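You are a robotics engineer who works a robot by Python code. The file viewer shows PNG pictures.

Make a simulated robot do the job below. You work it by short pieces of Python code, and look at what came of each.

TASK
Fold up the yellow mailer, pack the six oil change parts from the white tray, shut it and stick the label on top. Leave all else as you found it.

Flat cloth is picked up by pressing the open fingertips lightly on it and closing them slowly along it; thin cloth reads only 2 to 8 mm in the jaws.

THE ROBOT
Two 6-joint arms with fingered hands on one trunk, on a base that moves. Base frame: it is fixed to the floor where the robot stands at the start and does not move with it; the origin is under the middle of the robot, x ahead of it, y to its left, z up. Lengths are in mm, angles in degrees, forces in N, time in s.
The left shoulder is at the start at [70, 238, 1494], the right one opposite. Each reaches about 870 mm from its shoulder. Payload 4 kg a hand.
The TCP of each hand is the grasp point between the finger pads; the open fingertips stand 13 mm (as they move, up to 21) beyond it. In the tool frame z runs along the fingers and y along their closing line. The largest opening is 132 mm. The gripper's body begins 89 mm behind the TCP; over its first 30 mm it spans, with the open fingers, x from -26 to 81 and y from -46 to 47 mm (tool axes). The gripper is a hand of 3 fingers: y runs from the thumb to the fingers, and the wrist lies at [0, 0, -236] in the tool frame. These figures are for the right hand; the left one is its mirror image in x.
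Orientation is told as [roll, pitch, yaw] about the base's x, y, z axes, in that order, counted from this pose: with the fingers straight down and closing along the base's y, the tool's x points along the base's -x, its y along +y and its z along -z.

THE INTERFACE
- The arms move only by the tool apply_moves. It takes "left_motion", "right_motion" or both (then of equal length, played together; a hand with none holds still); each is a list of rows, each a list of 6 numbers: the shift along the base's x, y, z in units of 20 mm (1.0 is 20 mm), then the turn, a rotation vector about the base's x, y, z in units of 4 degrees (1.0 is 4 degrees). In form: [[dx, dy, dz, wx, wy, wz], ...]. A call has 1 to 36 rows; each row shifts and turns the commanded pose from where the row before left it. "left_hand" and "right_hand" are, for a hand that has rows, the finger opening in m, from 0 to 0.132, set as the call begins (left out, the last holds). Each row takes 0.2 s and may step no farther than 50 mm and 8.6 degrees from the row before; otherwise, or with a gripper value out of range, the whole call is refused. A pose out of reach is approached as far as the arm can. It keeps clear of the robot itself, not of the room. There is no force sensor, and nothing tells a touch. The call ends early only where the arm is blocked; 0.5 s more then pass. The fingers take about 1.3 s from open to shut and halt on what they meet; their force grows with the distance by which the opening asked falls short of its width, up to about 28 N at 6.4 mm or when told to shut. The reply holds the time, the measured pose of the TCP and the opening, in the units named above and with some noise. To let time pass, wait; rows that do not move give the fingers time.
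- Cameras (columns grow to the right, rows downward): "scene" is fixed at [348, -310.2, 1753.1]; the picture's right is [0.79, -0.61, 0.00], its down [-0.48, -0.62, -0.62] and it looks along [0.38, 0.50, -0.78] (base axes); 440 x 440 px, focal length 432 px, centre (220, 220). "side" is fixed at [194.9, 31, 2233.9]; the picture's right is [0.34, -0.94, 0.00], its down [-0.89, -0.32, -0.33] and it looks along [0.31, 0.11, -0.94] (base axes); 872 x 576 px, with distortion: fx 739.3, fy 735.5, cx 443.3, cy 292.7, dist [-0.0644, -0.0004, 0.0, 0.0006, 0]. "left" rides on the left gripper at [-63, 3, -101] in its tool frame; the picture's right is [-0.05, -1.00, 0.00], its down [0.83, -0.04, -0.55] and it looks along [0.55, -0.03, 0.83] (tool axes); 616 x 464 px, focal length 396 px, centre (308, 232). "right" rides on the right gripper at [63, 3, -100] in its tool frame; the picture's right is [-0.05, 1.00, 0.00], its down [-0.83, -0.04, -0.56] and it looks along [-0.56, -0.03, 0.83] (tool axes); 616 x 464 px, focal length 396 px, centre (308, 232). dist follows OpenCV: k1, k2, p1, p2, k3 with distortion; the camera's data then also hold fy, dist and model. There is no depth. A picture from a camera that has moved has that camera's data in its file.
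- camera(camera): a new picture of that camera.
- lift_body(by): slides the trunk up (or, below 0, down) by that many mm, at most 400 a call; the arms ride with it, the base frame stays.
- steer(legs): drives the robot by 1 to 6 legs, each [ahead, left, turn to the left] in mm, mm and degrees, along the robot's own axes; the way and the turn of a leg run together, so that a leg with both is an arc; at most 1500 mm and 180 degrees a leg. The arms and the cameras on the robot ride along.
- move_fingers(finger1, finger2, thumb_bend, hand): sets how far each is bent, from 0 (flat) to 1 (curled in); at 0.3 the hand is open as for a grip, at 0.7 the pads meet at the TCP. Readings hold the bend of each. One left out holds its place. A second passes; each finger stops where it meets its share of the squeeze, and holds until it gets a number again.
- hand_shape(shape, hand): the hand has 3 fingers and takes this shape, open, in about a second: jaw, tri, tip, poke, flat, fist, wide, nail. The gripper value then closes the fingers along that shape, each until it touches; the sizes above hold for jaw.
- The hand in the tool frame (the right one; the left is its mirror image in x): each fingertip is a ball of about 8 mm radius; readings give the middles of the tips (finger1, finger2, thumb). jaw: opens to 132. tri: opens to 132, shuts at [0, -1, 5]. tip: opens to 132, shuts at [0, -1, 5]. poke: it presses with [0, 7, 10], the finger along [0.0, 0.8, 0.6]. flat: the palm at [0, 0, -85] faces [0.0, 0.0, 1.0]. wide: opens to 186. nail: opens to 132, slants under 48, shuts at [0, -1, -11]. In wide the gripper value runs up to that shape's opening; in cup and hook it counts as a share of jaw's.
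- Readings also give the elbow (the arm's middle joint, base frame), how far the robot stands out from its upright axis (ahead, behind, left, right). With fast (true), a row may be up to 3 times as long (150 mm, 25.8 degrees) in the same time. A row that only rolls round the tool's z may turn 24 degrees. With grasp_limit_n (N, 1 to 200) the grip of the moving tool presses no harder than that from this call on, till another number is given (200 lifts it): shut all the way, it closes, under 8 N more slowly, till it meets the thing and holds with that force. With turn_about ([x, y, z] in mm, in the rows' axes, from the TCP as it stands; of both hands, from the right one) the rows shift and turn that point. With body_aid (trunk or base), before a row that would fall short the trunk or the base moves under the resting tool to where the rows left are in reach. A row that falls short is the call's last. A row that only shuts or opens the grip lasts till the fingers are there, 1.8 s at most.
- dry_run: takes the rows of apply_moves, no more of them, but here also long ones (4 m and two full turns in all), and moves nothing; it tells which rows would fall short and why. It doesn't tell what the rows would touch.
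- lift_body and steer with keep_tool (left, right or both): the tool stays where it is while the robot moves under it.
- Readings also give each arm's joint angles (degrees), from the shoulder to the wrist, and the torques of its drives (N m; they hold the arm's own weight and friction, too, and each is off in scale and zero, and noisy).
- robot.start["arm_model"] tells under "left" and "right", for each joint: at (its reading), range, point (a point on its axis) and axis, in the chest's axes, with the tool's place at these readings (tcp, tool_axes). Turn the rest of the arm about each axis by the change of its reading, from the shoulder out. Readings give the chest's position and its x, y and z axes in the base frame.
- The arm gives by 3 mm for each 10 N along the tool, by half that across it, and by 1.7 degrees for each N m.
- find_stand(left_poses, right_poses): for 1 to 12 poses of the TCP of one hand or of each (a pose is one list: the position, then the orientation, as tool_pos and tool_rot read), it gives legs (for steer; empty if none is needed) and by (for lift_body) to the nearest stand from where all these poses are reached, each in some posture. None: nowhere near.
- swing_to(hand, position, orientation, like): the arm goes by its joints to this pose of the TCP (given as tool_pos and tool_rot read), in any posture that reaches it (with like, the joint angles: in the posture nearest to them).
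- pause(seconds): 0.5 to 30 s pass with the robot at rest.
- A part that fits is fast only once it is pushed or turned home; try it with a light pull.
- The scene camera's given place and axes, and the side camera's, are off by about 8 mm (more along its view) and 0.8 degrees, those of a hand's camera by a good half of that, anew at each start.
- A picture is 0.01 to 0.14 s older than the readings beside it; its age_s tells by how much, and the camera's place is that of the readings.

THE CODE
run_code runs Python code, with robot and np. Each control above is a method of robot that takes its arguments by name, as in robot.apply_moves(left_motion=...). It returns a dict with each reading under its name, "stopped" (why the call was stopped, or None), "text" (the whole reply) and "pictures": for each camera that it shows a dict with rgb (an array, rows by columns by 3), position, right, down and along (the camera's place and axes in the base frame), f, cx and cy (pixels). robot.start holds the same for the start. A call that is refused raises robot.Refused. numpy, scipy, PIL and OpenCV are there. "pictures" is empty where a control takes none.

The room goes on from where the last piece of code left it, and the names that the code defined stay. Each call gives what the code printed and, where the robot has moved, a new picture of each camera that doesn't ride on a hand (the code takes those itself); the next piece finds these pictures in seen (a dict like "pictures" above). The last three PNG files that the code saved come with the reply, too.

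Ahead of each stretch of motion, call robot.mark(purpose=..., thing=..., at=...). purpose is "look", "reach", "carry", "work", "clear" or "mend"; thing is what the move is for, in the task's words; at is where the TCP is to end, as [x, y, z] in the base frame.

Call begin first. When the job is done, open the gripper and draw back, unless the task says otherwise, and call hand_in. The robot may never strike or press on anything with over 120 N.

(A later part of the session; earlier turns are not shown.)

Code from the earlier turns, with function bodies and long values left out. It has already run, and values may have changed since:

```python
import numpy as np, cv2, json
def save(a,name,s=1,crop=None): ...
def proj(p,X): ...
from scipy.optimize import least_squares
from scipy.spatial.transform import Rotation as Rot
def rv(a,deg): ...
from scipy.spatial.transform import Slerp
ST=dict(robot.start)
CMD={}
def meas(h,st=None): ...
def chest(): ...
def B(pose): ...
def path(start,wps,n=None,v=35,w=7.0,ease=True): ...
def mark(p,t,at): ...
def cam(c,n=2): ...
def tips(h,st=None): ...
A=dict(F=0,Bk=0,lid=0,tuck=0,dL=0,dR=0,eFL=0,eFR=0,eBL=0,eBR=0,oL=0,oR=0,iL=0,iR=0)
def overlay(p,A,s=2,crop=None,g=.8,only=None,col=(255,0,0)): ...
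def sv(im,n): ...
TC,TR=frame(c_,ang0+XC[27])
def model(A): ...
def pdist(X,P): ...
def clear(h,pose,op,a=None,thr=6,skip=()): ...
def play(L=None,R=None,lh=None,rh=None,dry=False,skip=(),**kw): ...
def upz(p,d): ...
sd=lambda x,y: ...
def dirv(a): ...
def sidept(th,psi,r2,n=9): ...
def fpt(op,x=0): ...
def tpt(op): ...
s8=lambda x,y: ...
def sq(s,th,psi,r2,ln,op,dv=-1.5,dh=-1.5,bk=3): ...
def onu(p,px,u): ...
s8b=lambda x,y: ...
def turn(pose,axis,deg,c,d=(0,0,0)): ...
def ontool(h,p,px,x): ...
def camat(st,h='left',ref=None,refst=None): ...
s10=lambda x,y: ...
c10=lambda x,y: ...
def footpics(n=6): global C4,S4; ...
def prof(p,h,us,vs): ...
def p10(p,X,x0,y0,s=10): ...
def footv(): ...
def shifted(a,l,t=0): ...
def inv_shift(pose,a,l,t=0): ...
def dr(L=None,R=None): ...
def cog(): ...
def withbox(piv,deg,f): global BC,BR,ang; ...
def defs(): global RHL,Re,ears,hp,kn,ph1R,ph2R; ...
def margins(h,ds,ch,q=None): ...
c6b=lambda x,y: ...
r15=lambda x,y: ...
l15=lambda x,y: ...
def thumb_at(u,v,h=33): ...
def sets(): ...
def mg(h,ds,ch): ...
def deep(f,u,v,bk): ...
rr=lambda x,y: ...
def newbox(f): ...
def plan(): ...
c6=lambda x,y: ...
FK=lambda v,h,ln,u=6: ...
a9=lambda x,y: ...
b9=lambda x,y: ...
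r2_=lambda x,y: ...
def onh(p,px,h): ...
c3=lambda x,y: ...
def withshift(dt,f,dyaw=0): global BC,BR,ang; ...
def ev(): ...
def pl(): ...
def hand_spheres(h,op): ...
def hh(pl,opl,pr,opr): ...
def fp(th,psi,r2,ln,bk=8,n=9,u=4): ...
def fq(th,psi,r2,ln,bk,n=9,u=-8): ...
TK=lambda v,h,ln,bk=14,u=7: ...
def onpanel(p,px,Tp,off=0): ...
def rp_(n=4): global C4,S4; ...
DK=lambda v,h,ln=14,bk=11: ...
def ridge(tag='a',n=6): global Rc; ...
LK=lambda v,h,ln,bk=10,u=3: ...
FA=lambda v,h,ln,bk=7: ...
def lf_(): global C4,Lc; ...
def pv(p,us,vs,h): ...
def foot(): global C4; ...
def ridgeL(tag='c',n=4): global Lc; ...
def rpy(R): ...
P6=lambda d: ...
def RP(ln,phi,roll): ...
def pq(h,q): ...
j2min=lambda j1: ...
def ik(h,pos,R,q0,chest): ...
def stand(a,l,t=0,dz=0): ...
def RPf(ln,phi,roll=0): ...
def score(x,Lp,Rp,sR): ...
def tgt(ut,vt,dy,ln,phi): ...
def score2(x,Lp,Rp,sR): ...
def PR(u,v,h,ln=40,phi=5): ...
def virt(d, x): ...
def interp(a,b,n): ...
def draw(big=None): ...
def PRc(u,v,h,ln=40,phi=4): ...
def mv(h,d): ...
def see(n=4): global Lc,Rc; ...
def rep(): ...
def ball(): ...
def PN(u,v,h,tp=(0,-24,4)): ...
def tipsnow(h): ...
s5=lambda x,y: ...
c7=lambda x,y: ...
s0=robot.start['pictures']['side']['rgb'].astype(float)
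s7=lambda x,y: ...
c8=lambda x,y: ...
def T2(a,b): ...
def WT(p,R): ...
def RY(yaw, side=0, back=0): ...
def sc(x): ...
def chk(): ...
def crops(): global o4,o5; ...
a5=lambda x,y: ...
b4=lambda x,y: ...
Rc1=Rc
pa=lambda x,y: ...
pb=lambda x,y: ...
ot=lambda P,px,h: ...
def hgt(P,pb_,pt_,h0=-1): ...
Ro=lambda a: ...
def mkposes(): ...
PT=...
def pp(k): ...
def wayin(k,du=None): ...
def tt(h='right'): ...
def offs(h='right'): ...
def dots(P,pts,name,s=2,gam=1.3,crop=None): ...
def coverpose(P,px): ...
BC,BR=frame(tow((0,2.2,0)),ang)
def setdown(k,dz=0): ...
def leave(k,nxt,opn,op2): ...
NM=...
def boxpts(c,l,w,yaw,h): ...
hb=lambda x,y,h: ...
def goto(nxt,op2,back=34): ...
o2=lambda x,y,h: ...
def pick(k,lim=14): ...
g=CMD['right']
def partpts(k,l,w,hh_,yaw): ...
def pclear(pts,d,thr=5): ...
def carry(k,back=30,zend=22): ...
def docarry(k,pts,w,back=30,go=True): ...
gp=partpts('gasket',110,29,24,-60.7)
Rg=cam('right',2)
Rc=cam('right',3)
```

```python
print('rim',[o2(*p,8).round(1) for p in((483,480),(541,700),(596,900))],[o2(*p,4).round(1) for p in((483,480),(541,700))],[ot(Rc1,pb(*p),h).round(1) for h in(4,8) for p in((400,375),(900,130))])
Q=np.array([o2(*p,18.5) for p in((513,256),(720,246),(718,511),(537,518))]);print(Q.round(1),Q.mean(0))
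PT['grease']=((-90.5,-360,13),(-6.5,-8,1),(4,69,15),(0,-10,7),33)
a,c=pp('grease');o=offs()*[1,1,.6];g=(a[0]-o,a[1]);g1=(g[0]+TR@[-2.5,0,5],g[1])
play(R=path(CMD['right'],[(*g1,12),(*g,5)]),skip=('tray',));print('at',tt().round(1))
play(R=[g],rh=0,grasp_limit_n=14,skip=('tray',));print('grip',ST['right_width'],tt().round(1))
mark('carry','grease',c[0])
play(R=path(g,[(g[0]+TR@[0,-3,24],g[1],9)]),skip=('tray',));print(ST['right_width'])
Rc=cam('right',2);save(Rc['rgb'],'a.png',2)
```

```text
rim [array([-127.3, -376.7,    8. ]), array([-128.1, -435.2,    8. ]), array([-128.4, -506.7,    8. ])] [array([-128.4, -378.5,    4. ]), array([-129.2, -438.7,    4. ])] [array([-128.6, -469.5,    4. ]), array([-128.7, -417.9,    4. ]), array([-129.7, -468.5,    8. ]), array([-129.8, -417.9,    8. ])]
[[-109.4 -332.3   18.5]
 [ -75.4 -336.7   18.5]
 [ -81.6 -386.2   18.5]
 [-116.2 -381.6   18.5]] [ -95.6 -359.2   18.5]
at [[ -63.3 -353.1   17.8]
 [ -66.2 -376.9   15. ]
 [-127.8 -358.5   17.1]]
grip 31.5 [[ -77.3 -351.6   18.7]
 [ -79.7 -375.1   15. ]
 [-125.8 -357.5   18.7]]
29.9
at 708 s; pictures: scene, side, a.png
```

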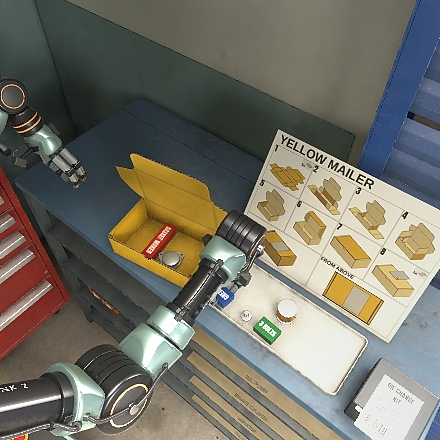

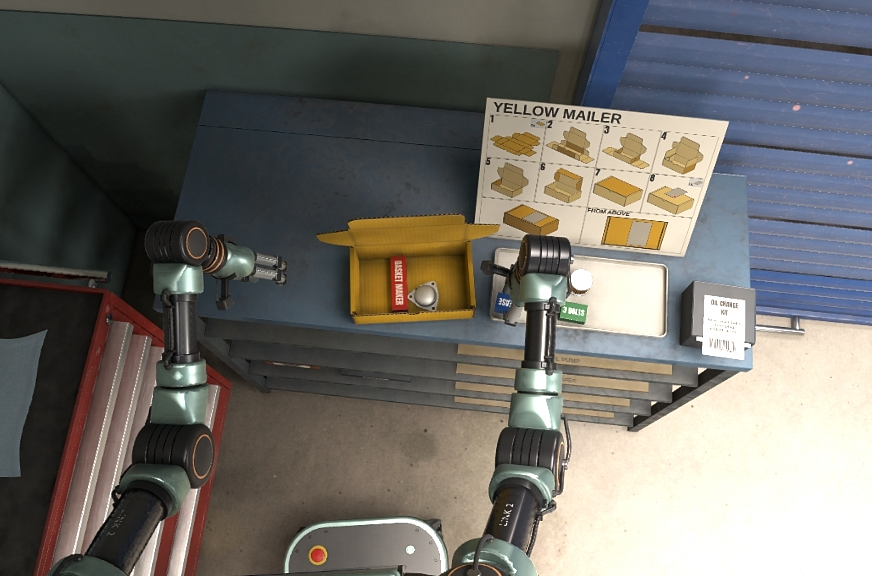

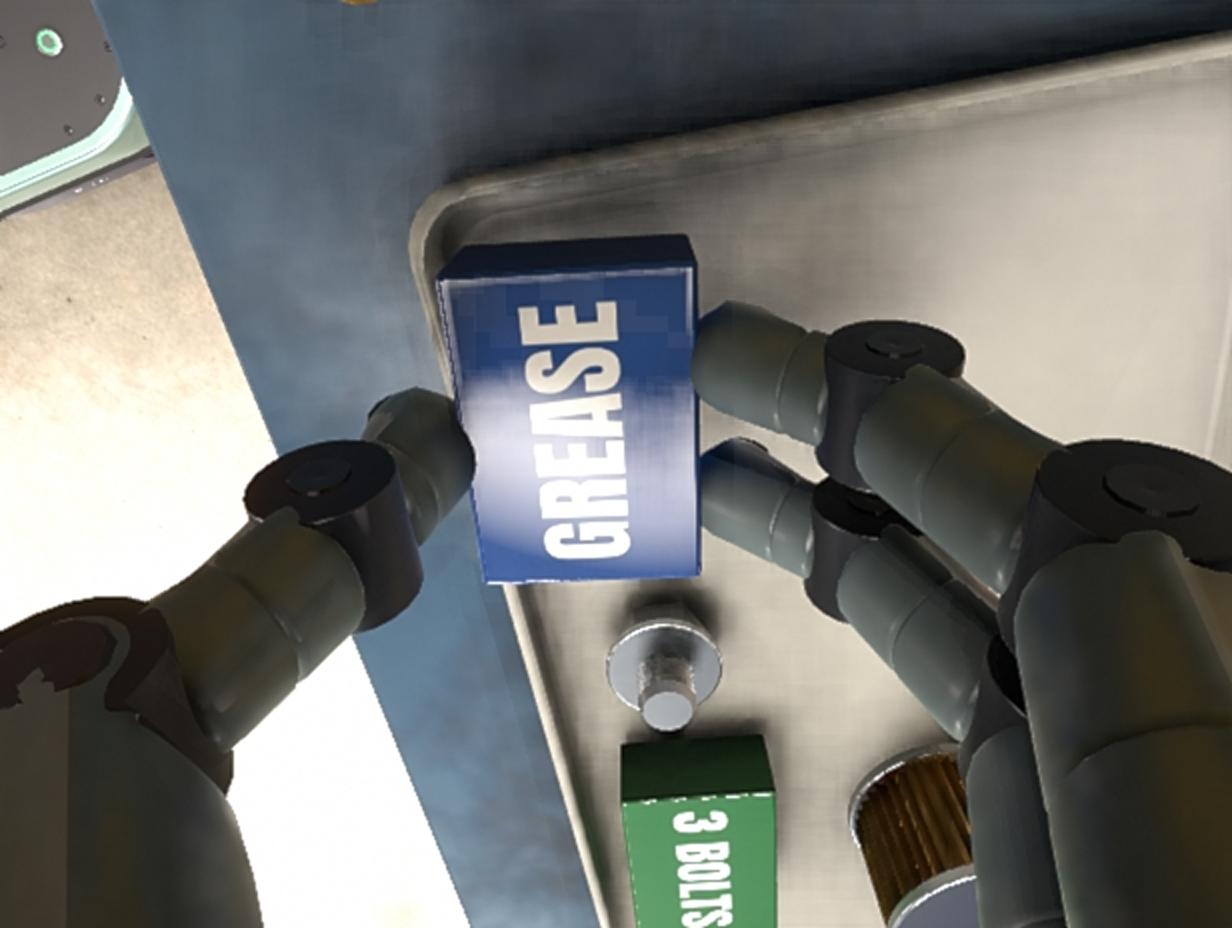

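```python
def boxpose(P,px,l,w,x0):
    H=np.array([[-w/2,l/2,0],[w/2,l/2,0],[w/2,-l/2,0],[-w/2,-l/2,0]])
    f=lambda x:(proj(P,TC+(H@Rot.from_rotvec(x[3:]).as_matrix().T+x[:3])@TR.T)-px).ravel()
    o=least_squares(f,np.r_[x0,0,0,-.1]);return o.x[:3].round(1),np.degrees(o.x[3:]).round(1),o.fun.round(1)
print(boxpose(Rc,np.array([(440,281),(696,267),(700,575),(486,583)])/2-.25,49.8,34.6,(-100,-362,35)),tt().round(1),ST['right_fingertips'],tipsnow('right'))
Rc2=cam('right',2);print(np.abs(Rc2['rgb'].astype(float)-Rc['rgb'])[130:300,210:360].mean())
S8=cam('side',6);d=np.abs(s0-S8['rgb']).mean(2);save(np.clip(d*4,0,255).astype(np.uint8),'c.png',5,(470,230,700,360))
```

```text
(array([-102.7, -362.7,   38.7]), array([ 1.5, -0.7, -6.9]), array([-0.2, -0.2,  0.1,  0. , -0.5,  0. ,  0.6,  0.2])) [[ -78.5 -353.5   38.9]
 [ -80.9 -377.    35.2]
 [-128.2 -359.5   38. ]] [[11.7, 15.1, 5.0], [-12.2, 15.5, 5.4], [-0.2, -33.5, 4.2]] [[ 12.5  15.5   4.2]
 [-10.8  15.6   3.9]
 [  0.4 -32.4   3.4]]
2.624888888888889
at 708 s; pictures: scene, side, c.png
```

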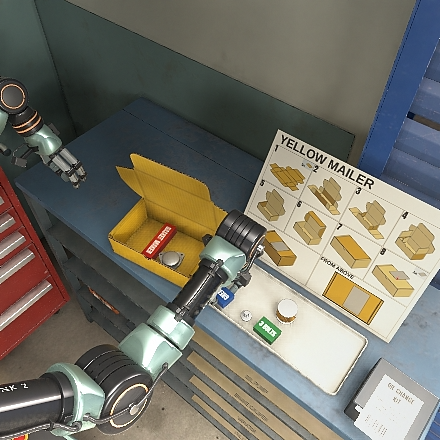

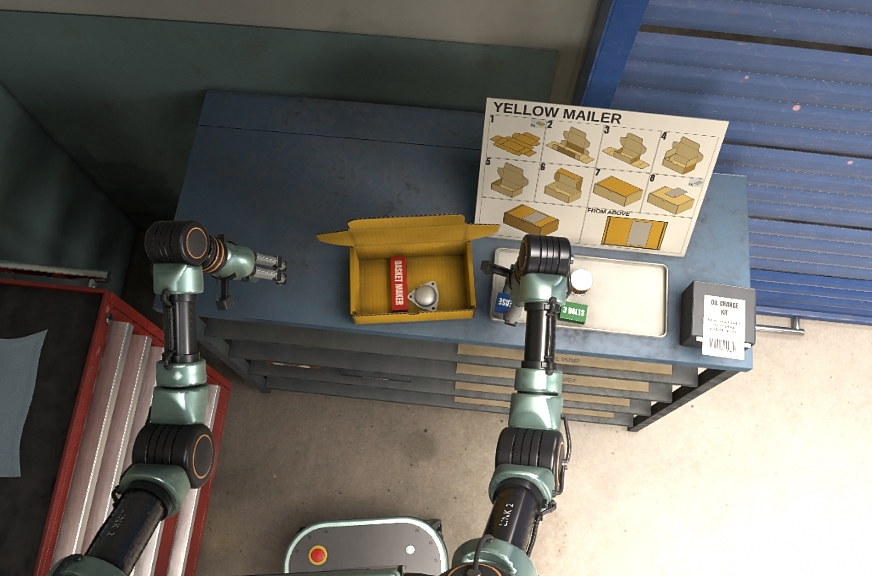

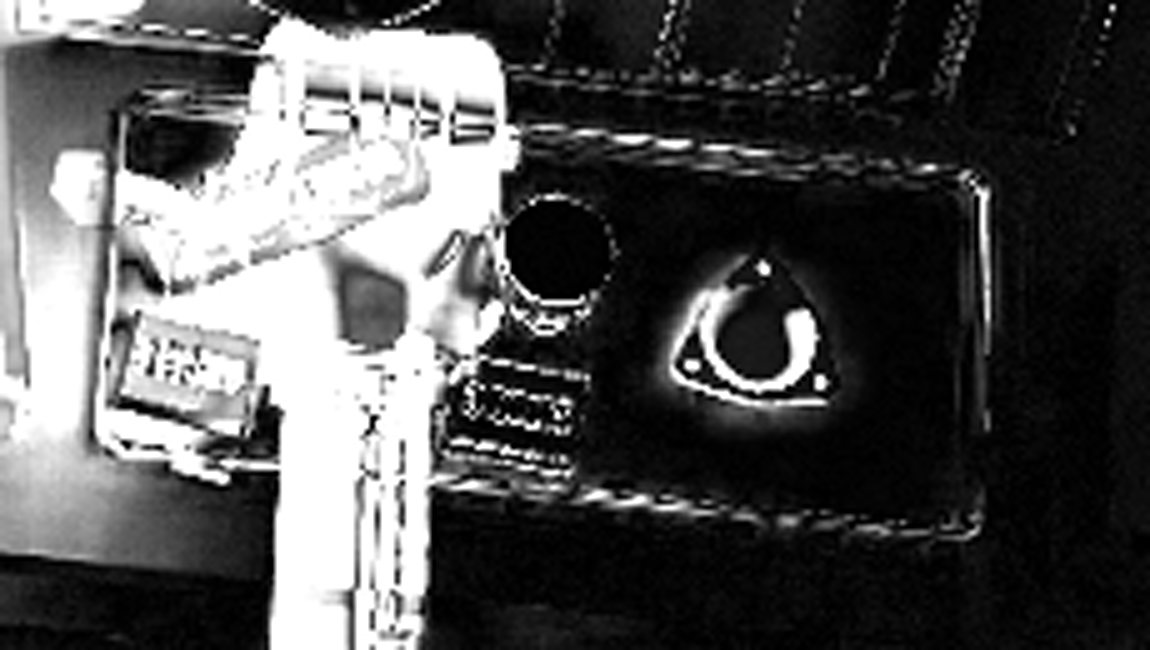

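```python
a,c=pp('grease');m=meas('right')
Rb_=Rot.from_rotvec(np.radians([1.5,-.7,-6.9])).as_matrix()
gp=np.array([(TC+TR@(np.array([-102.7,-362.7,38.7])+Rb_@[i*17.3,j*24.9,k])-m[0])@m[1] for i in(-1,1) for j in(-1,0,1) for k in(0,-19.5)])
PT['grease']=((-90.5,-360,13),(-6.5,-8,1),(5,68,20.5),(0,-10,6),33)
a,c=pp('grease');X=gp@B(c)[1].T+B(c)[0];print(X.min(0),X.max(0))
docarry('grease',gp,36,back=6)
Rc=cam('right',2);sv(overlay(Rc,A,2),'a.png')
```

```text
[-20.4  42.6  -2.2] [16.8 94.1 24.1]
13 [] 4.1
31.0 [[ 20.8  78.6  46.1]
 [ 21.   55.1  41.7]
 [-25.4  68.8  40.7]] [2.6 1.7 2.6]
at 711 s; pictures: scene, side, a.png
```

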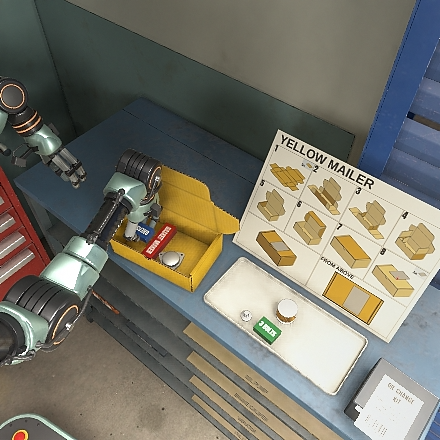

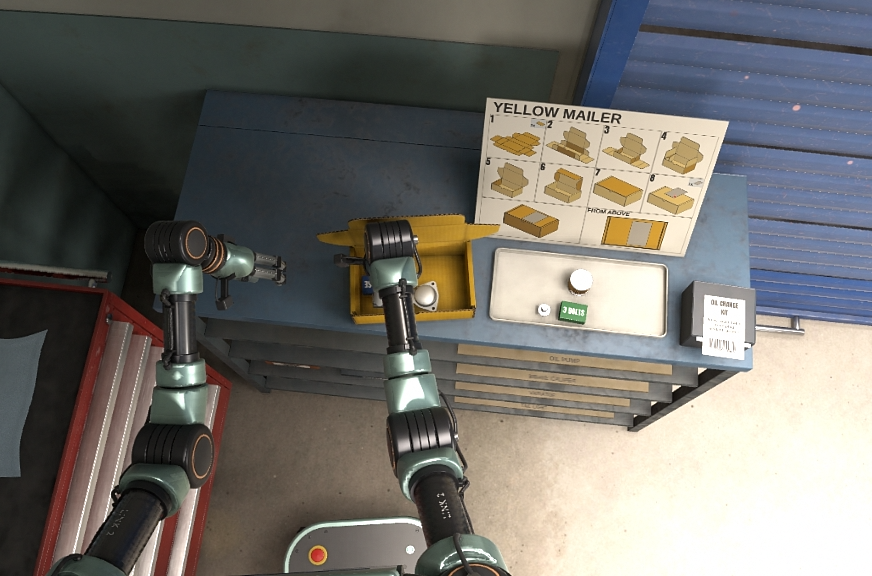

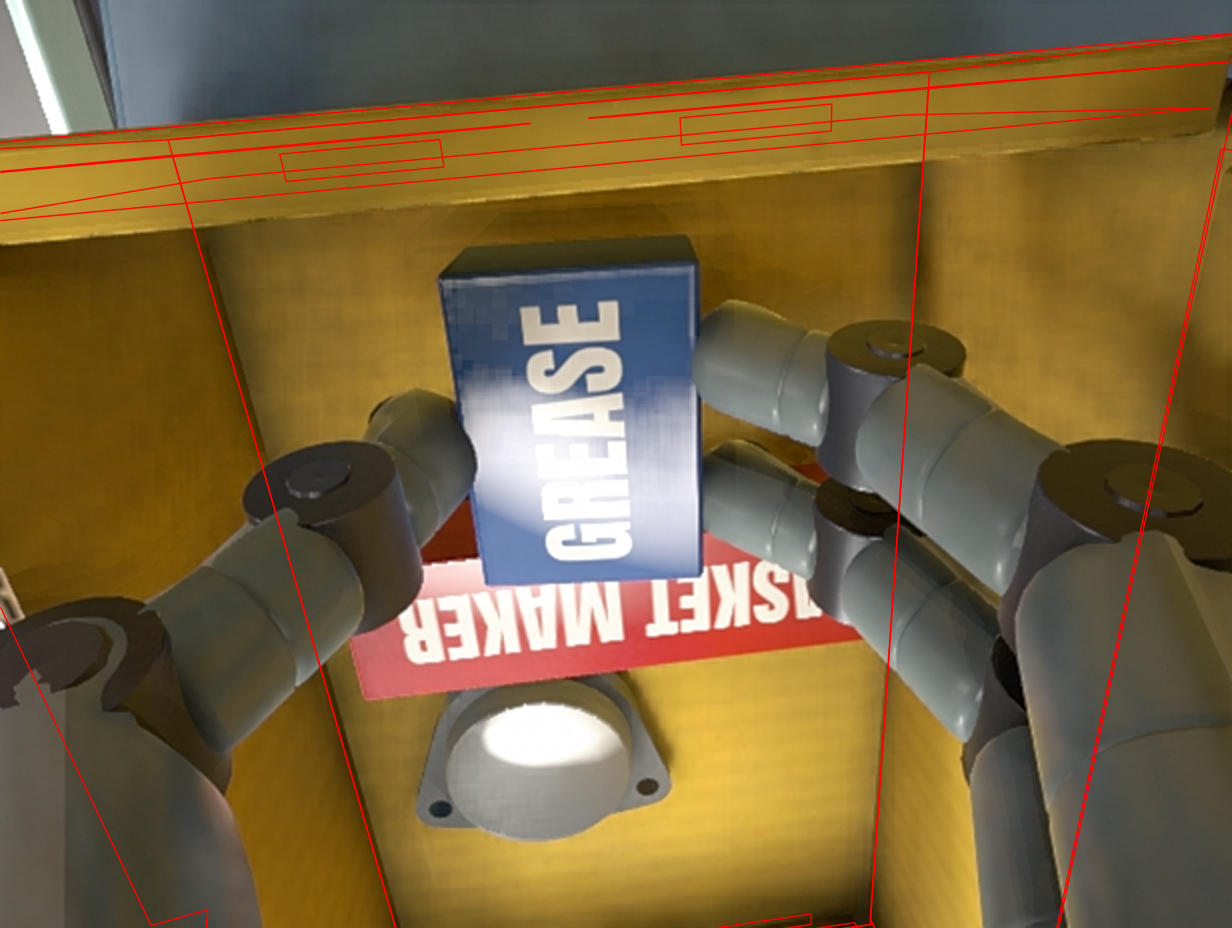

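```python
print('gasket edge',hb(425,565,24.5),hb(365,700,24.5),hb(850,641,24.5),'wall',hb(400,207,71),hb(900,160,71))
X=gp@B(meas('right'))[1].T+B(meas('right'))[0];print(X.min(0),X.max(0))
PT['grease']=((-90.5,-360,13),(-6.5,-8,1),(5.5,69.5,22),(0,-10,6),33)
setdown('grease',0)
g=CMD['right']
mark('clear','grease',wayin('grease')[-1][0])
wi=wayin('grease');o=g[0]-wi[0][0];wi=[(p+o+BR@[-2,0,0],R) for p,R in wi]
play(R=[g]*2+path(g,[(g[0]+BR@[-2.5,0,4],g[1],5),(*wi[1],14),(*wi[2],22),(*wi[3],28),(*wi[4],30)]),rh=46)
Rg=cam('right',2);sv(overlay(Rg,A,1),'b.png')
goto('filter',57,back=10);Rc=cam('right',3)
circ=lambda c,r,h:[(c[0]+r*np.cos(t),c[1]+r*np.sin(t),h) for t in np.linspace(0,6.28,9)[:-1]]
dots(Rc,circ((-38,-494),21.5,30),'a.png',gam=1)
```

```text
gasket edge [-33.3  38.5  24.5] [-50.   10.2  24.5] [47.   9.5 24.5] wall [-18.1 104.1  71. ] [ 31.2 104.   71. ]
[-19.9  41.8  20.5] [17.6 93.6 46.7]
down [[ 18.4  79.7  23.2]
 [ 18.7  56.2  18.8]
 [-27.7  69.9  17.8]] [0.4 0.7 0.8]
[]
[[  -5.2 -482.5   53.4]
 [  -4.7 -506.4   53.3]
 [ -77.1 -494.2   44.7]] [ 0.2 -0.7 -0. ]
at 719 s; pictures: scene, side, b.png, a.png
```

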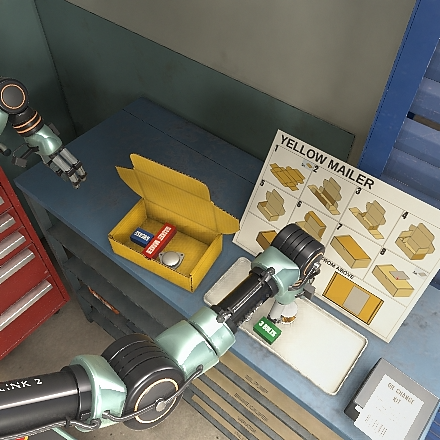

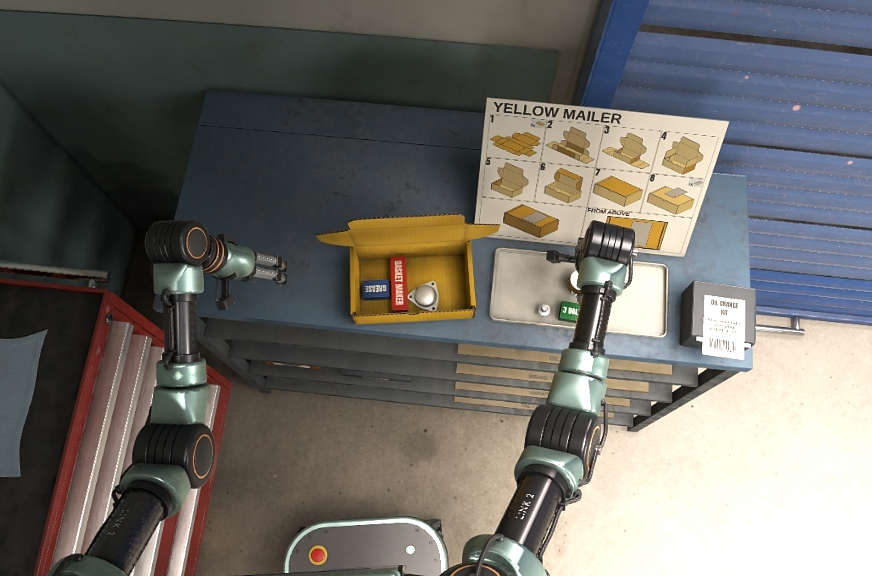

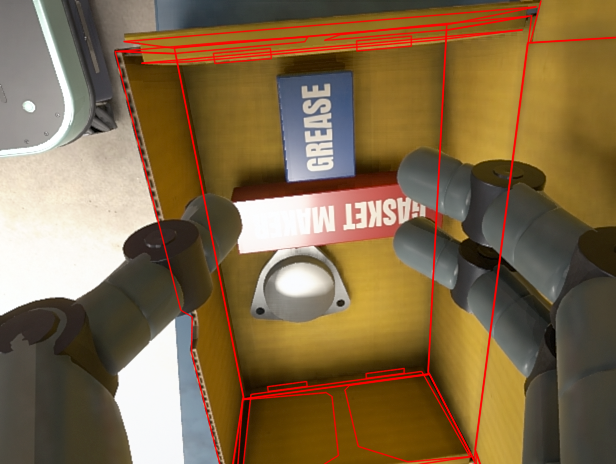

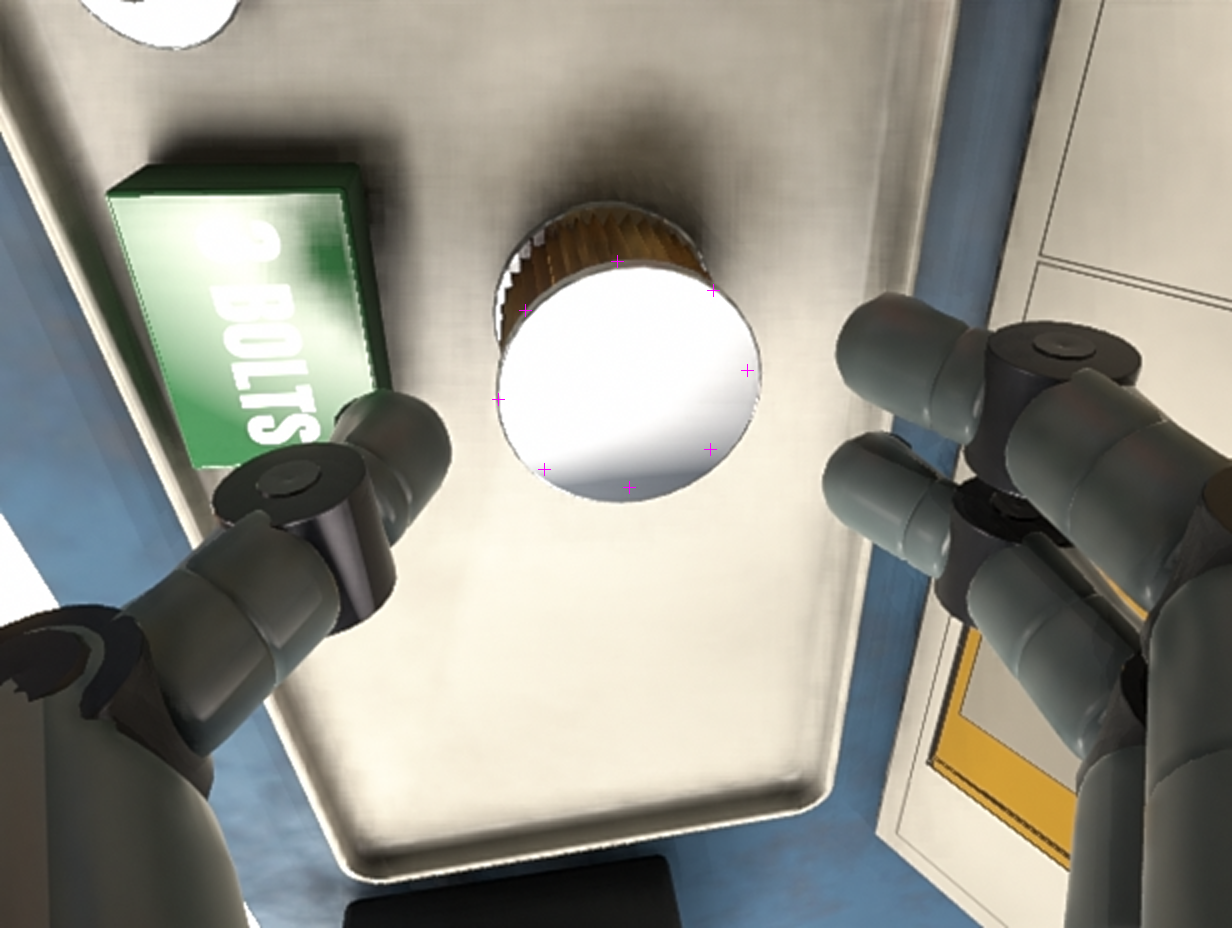

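```python
Q=np.array([o2(*p,30.5) for p in((497,395),(761,372),(630,260),(622,502),(540,300),(722,462))]);f=least_squares(lambda x:np.linalg.norm(Q[:,:2]-x[:2],axis=1)-x[2],[-37,-495,22]);print(f.x.round(1),o2(612,201,0))
fx=f.x
PT['filter']=((fx[0]-1.2,fx[1],21),None,(2,-74,22.2),(0,0,8),43)
a,c=pp('filter');g=(a[0]-offs()*[1,1,.6],a[1])
play(R=path(CMD['right'],[(*g,11)]),rh=53,skip=('tray',));print('at',tt().round(1))
play(R=[g],rh=0,grasp_limit_n=14,skip=('tray',));print('grip',ST['right_width'],tt().round(1))
mark('carry','oil filter',c[0])
play(R=path(g,[(g[0]+TR@[-2,3,26],g[1],10)]),skip=('tray',));print(ST['right_width'],ST['right_fingertips'])
Rc=cam('right',2);save(Rc['rgb'],'a.png',1)
gp=np.array([(TC+TR@np.array(p)-a[0])@a[1] for h_ in(-1,30.5) for p in circ(fx[:2],22.5,h_)])
if ST['right_width']>36:docarry('filter',gp,45,back=16)
Rc=cam('right',2);sv(overlay(Rc,A,2),'c.png')
```

```text
[ -36.8 -495.5   23. ] [ -34.6 -471.5    0. ]
at [[  -2.9 -481.9   25.4]
 [  -3.5 -505.5   25.2]
 [ -72.2 -493.1   15.9]]
grip 34.4 [[ -13.3 -482.2   23.2]
 [ -12.7 -505.6   23.3]
 [ -63.5 -493.9   17.6]]
33.8 [[11.4, 24.1, 5.3], [-12.0, 24.6, 5.4], [-0.2, -26.5, 4.0]]
at 723 s; pictures: scene, side, a.png, c.png
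```

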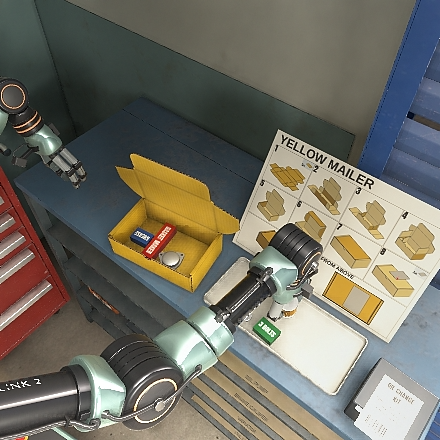

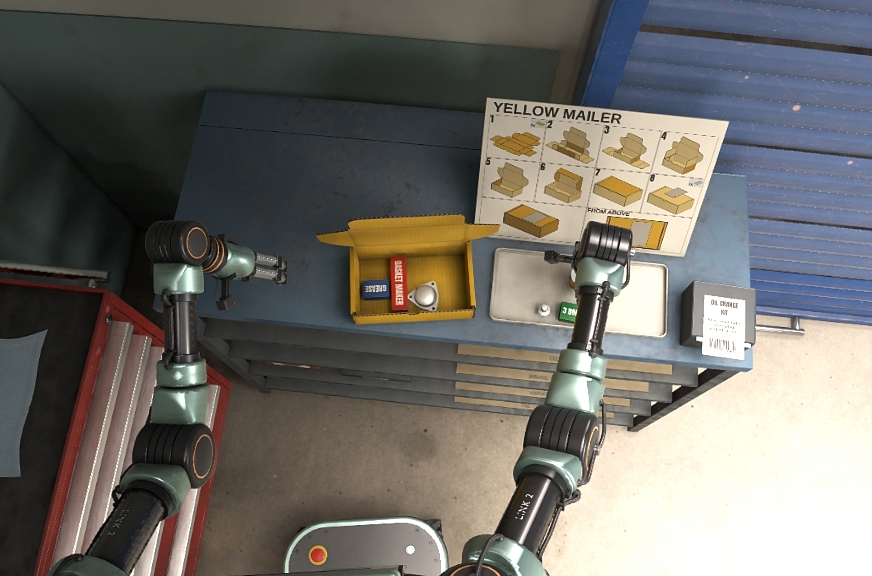

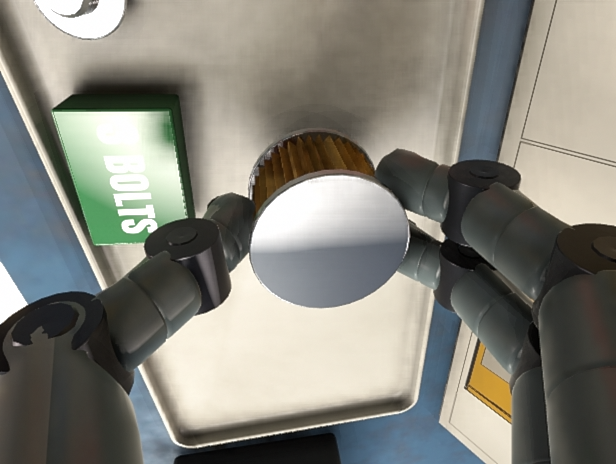

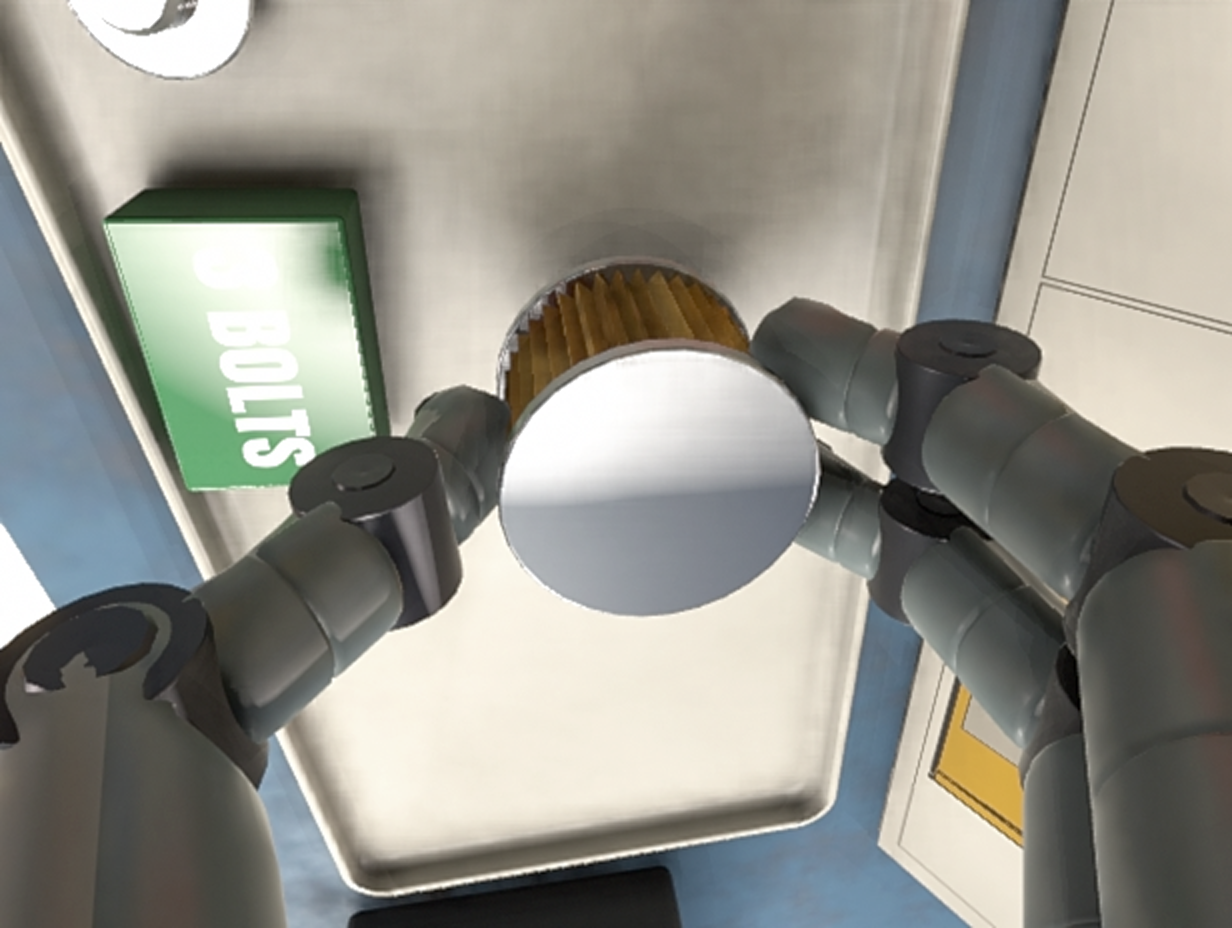

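```python
docarry('filter',gp,40,back=16)
Rc=cam('right',2);sv(overlay(Rc,A,2),'c.png')
print([clear('right',d,51,thr=5) for d in wayin('filter')])
```

```text
13 [] 7.6
34.1 [[ 23.8 -61.5  44.9]
 [ 24.2 -84.9  44.8]
 [-26.6 -72.8  39. ]] [-0.3  1.2  0.1]
[[], [], [], [], []]
at 726 s; pictures: scene, side, c.png
```

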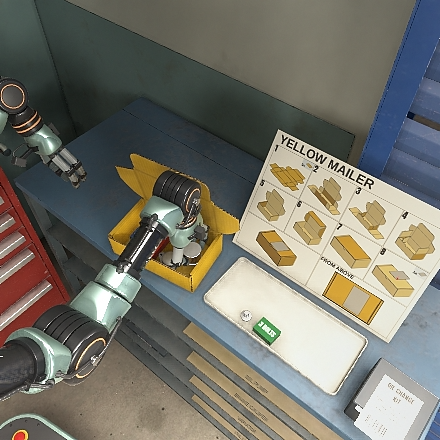

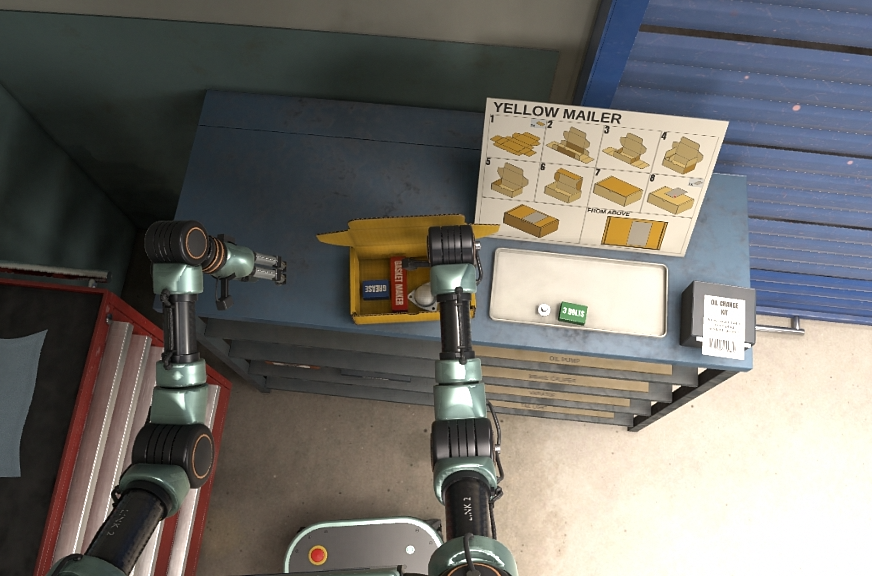

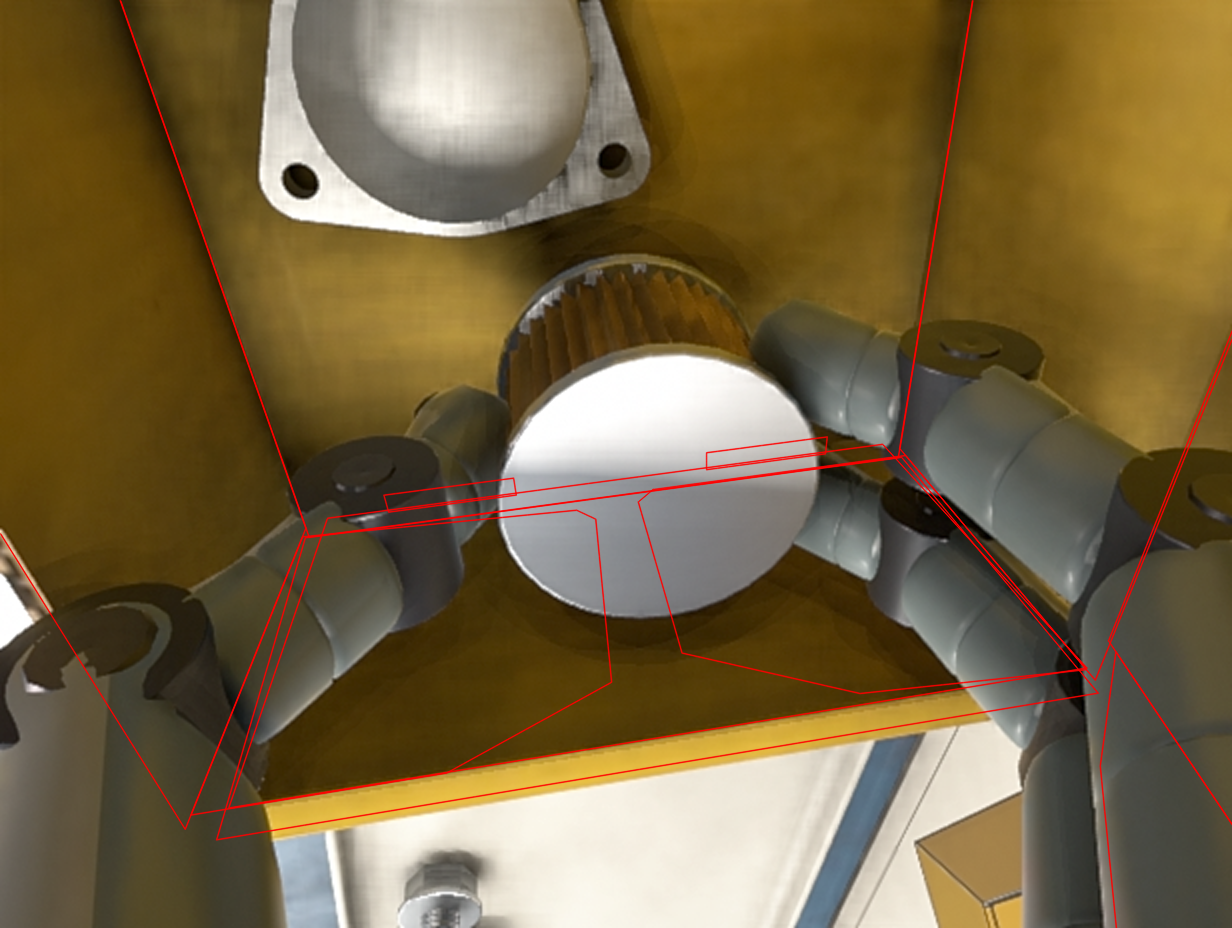

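```python
PT['filter']=((fx[0]-1.2,fx[1],21),None,(1.5,-72,22),(0,0,8),43)
setdown('filter',0)
leave('filter',None,51,0)
Rg=cam('right',2);sv(overlay(Rg,A,1),'b.png')
PT['bolts']=((-94,-485,18),(-4,-5,1),(3,68,33),(0,-9,5),33.5)
goto('bolts',46,back=4);Rc=cam('right',3)
dots(Rc,boxpts((-99,-484.6),49,33.5,-94,17),'a.png',gam=1)
```

```text
down [[ 26.  -60.3  24.8]
 [ 26.4 -83.7  24.7]
 [-24.3 -71.7  18.9]] [0.2 1.6 0.2]
[]
[[ -62.5 -474.5   51.1]
 [ -64.4 -499.1   50.6]
 [-126.7 -482.5   51.5]] [2.4 0.6 3.9]
at 733 s; pictures: scene, side, b.png, a.png
```

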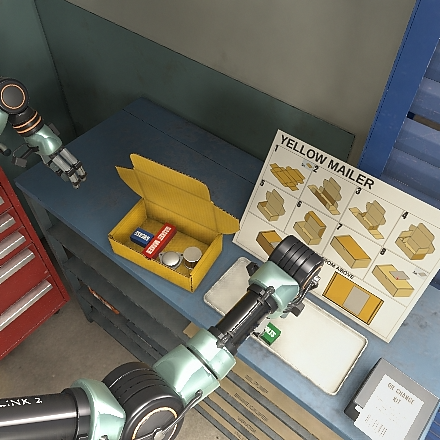

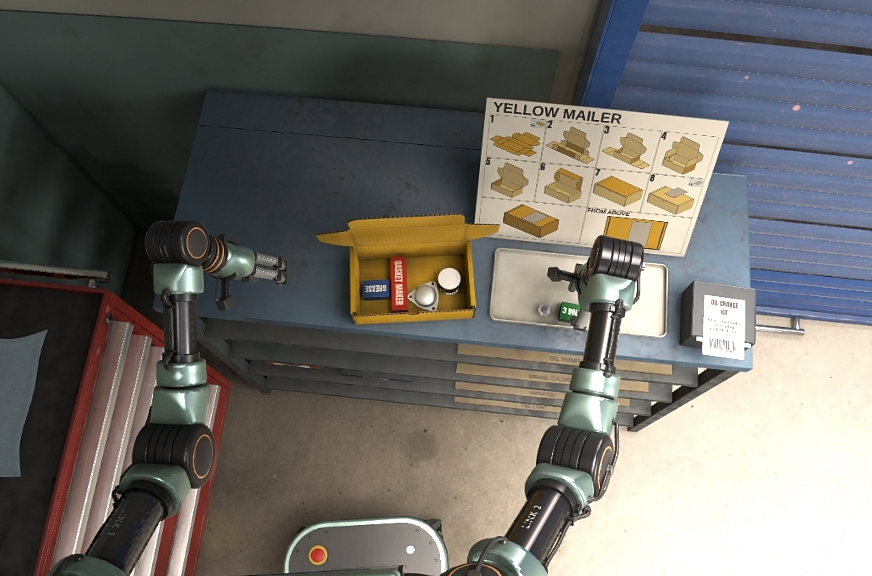

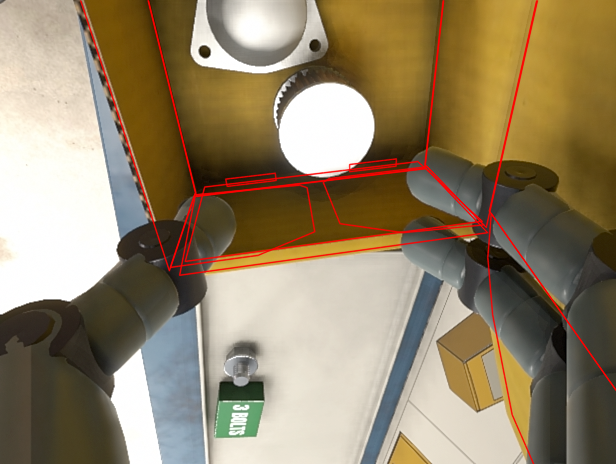

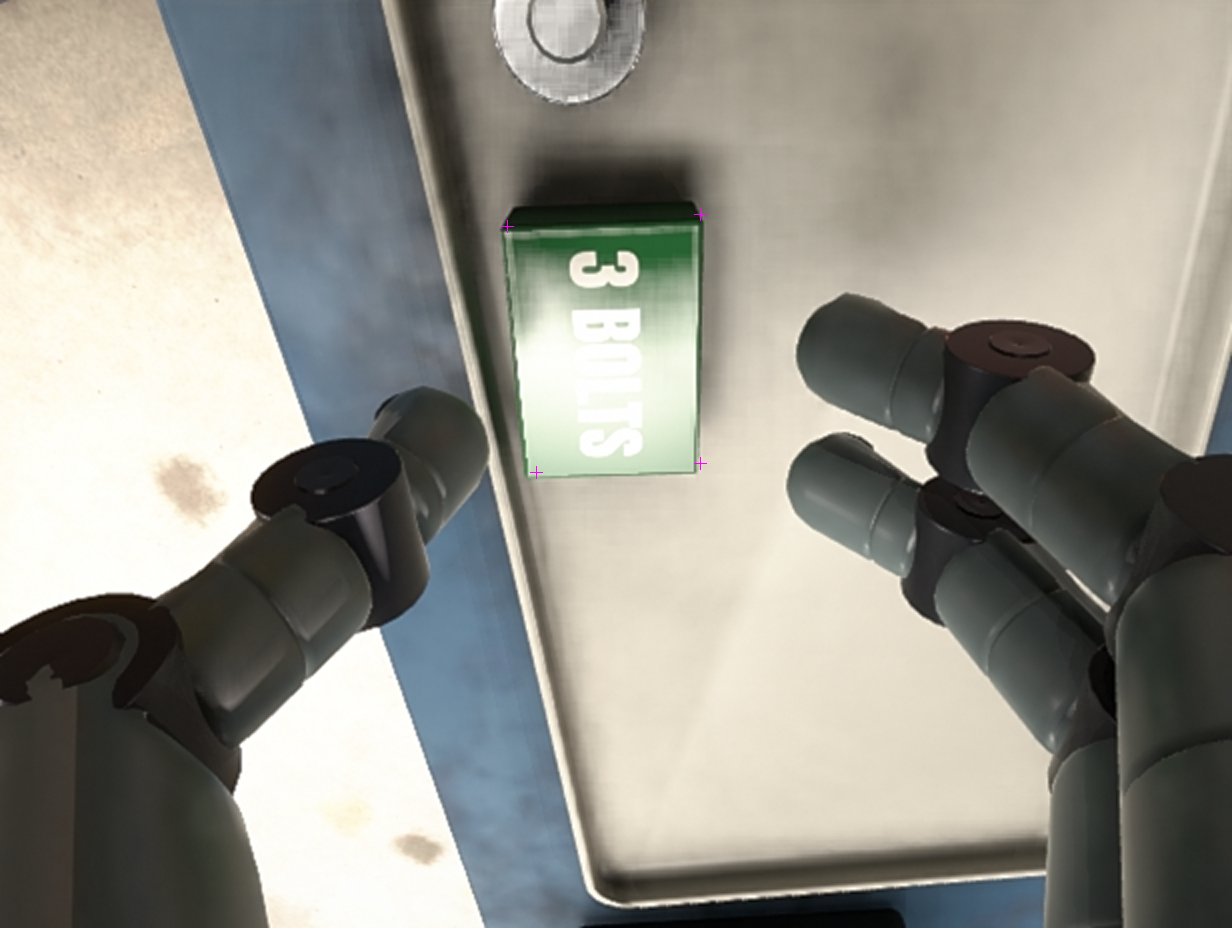

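```python
Q=np.array([o2(*p,18.5) for p in((502,228),(704,220),(696,472),(528,478))]);print(Q.round(1),Q.mean(0))
th=tt()[2];mt=lambda u,v,h:(CMD['right'][0]+TR@(np.array([u,v,h])-th),CMD['right'][1])
play(R=path(CMD['right'],[(*mt(-128.5,-483.5,28),12),(*mt(-128,-483.5,20),5),(*mt(-121,-484,18.8),4),(*mt(-115,-484.4,15),4),(*mt(-113,-484.5,12),3)]),skip=('tray',));print('at',tt().round(1))
Rc=cam('right',2);save(Rc['rgb'],'a.png',2)
```

```text
[[-114.6 -459.    18.5]
 [ -80.  -462.    18.5]
 [ -85.1 -511.3   18.5]
 [-118.9 -508.3   18.5]] [ -99.7 -485.2   18.5]
at [[ -54.1 -476.2   16.8]
 [ -56.3 -500.7   16.3]
 [-121.4 -482.8   19. ]]
at 736 s; pictures: scene, side, a.png
```

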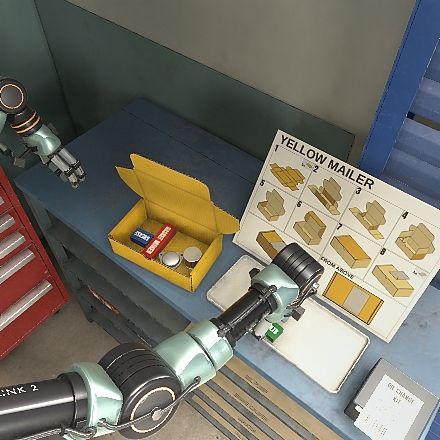

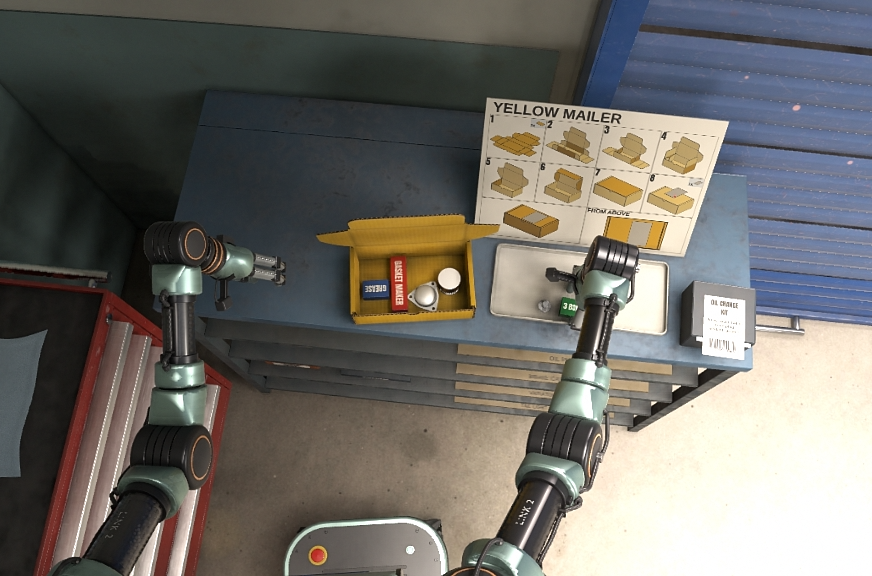

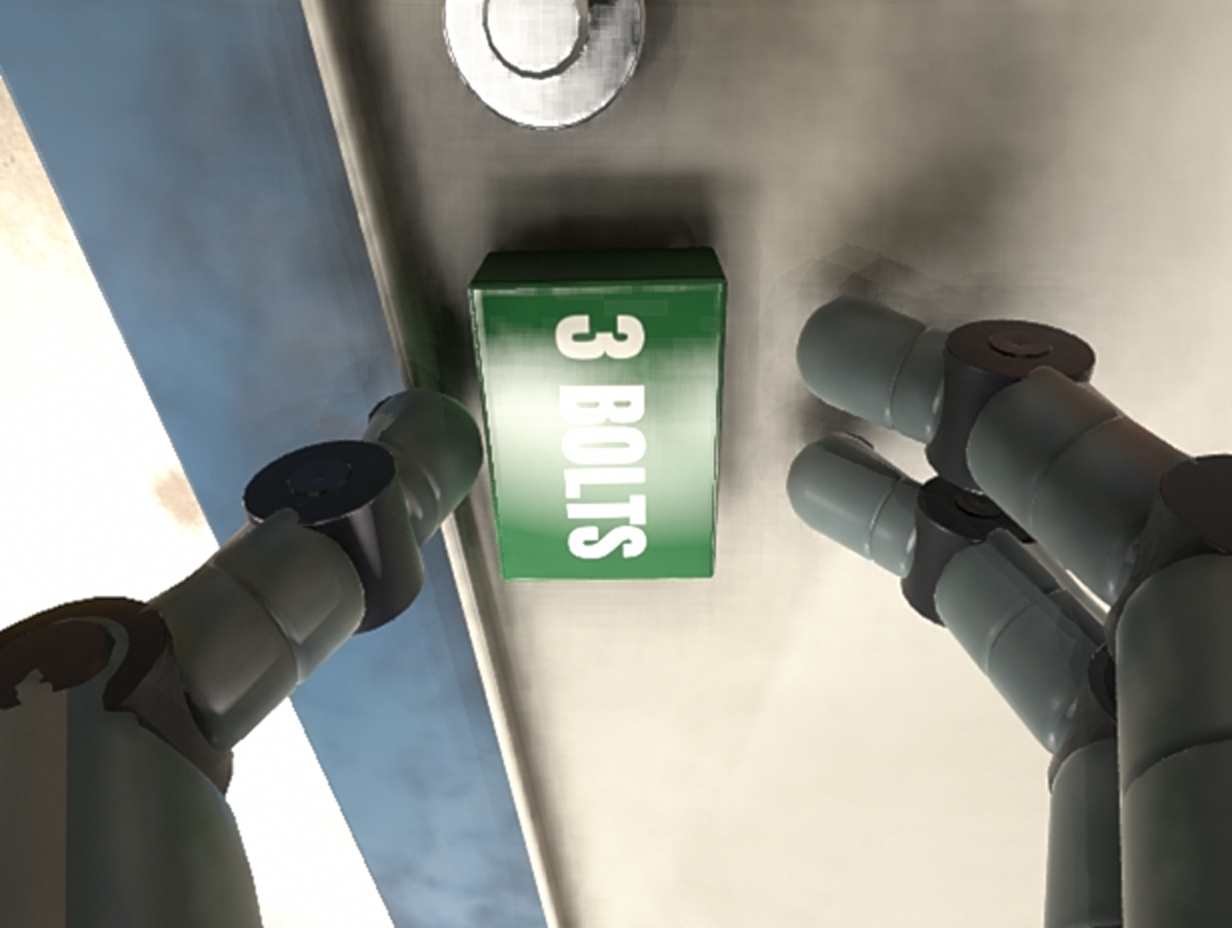

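```python
def trayshift():
    P=cam('side',5);o=[]
    for (x0,y0,x1,y1) in((640,255,675,290),(485,240,515,262),(640,315,675,342)):
        g0=cv2.cvtColor(robot.start['pictures']['side']['rgb'],cv2.COLOR_RGB2GRAY).astype(np.float32);g1=cv2.cvtColor(P['rgb'],cv2.COLOR_RGB2GRAY).astype(np.float32)
        T_=cv2.resize(g0[y0:y1,x0:x1],None,fx=4,fy=4,interpolation=cv2.INTER_CUBIC);I=cv2.resize(g1[y0-8:y1+8,x0-8:x1+8],None,fx=4,fy=4,interpolation=cv2.INTER_CUBIC)
        m=cv2.matchTemplate(I,T_,cv2.TM_CCOEFF_NORMED);j,i=np.unravel_index(m.argmax(),m.shape);c_=np.array([(x0+x1)/2,(y0+y1)/2])
        o.append(((ot(P,c_+[i/4-8,j/4-8],8)-ot(P,c_,8))[:2].round(1),round(float(m.max()),2)))
    return o
print(trayshift(),TR.T@offs())
mark('mend','white tray',CMD['right'][0]+TR@[-11,0,0])
play(R=path(CMD['right'],[(CMD['right'][0]+TR@[-12,0.5,1],CMD['right'][1],4)]),skip=('tray',));print(tt().round(1),trayshift())
Rc=cam('right',2);save(Rc['rgb'],'a.png',2)
```

```text
[(array([ 4.5, -2.4]), 0.93), (array([ 2.9, -2.2]), 0.85), (array([ 5.5, -0.4]), 0.99)] [-2.9  1.2  9.6]
[[ -59.9 -475.9   16.6]
 [ -62.  -500.4   16.1]
 [-117.1 -483.9   18.8]] [(array([ 6.1, -2.9]), 0.91), (array([ 4. , -2.6]), 0.82), (array([ 7.1, -0.4]), 0.99)]
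at 738 s; pictures: scene, side, a.png
```

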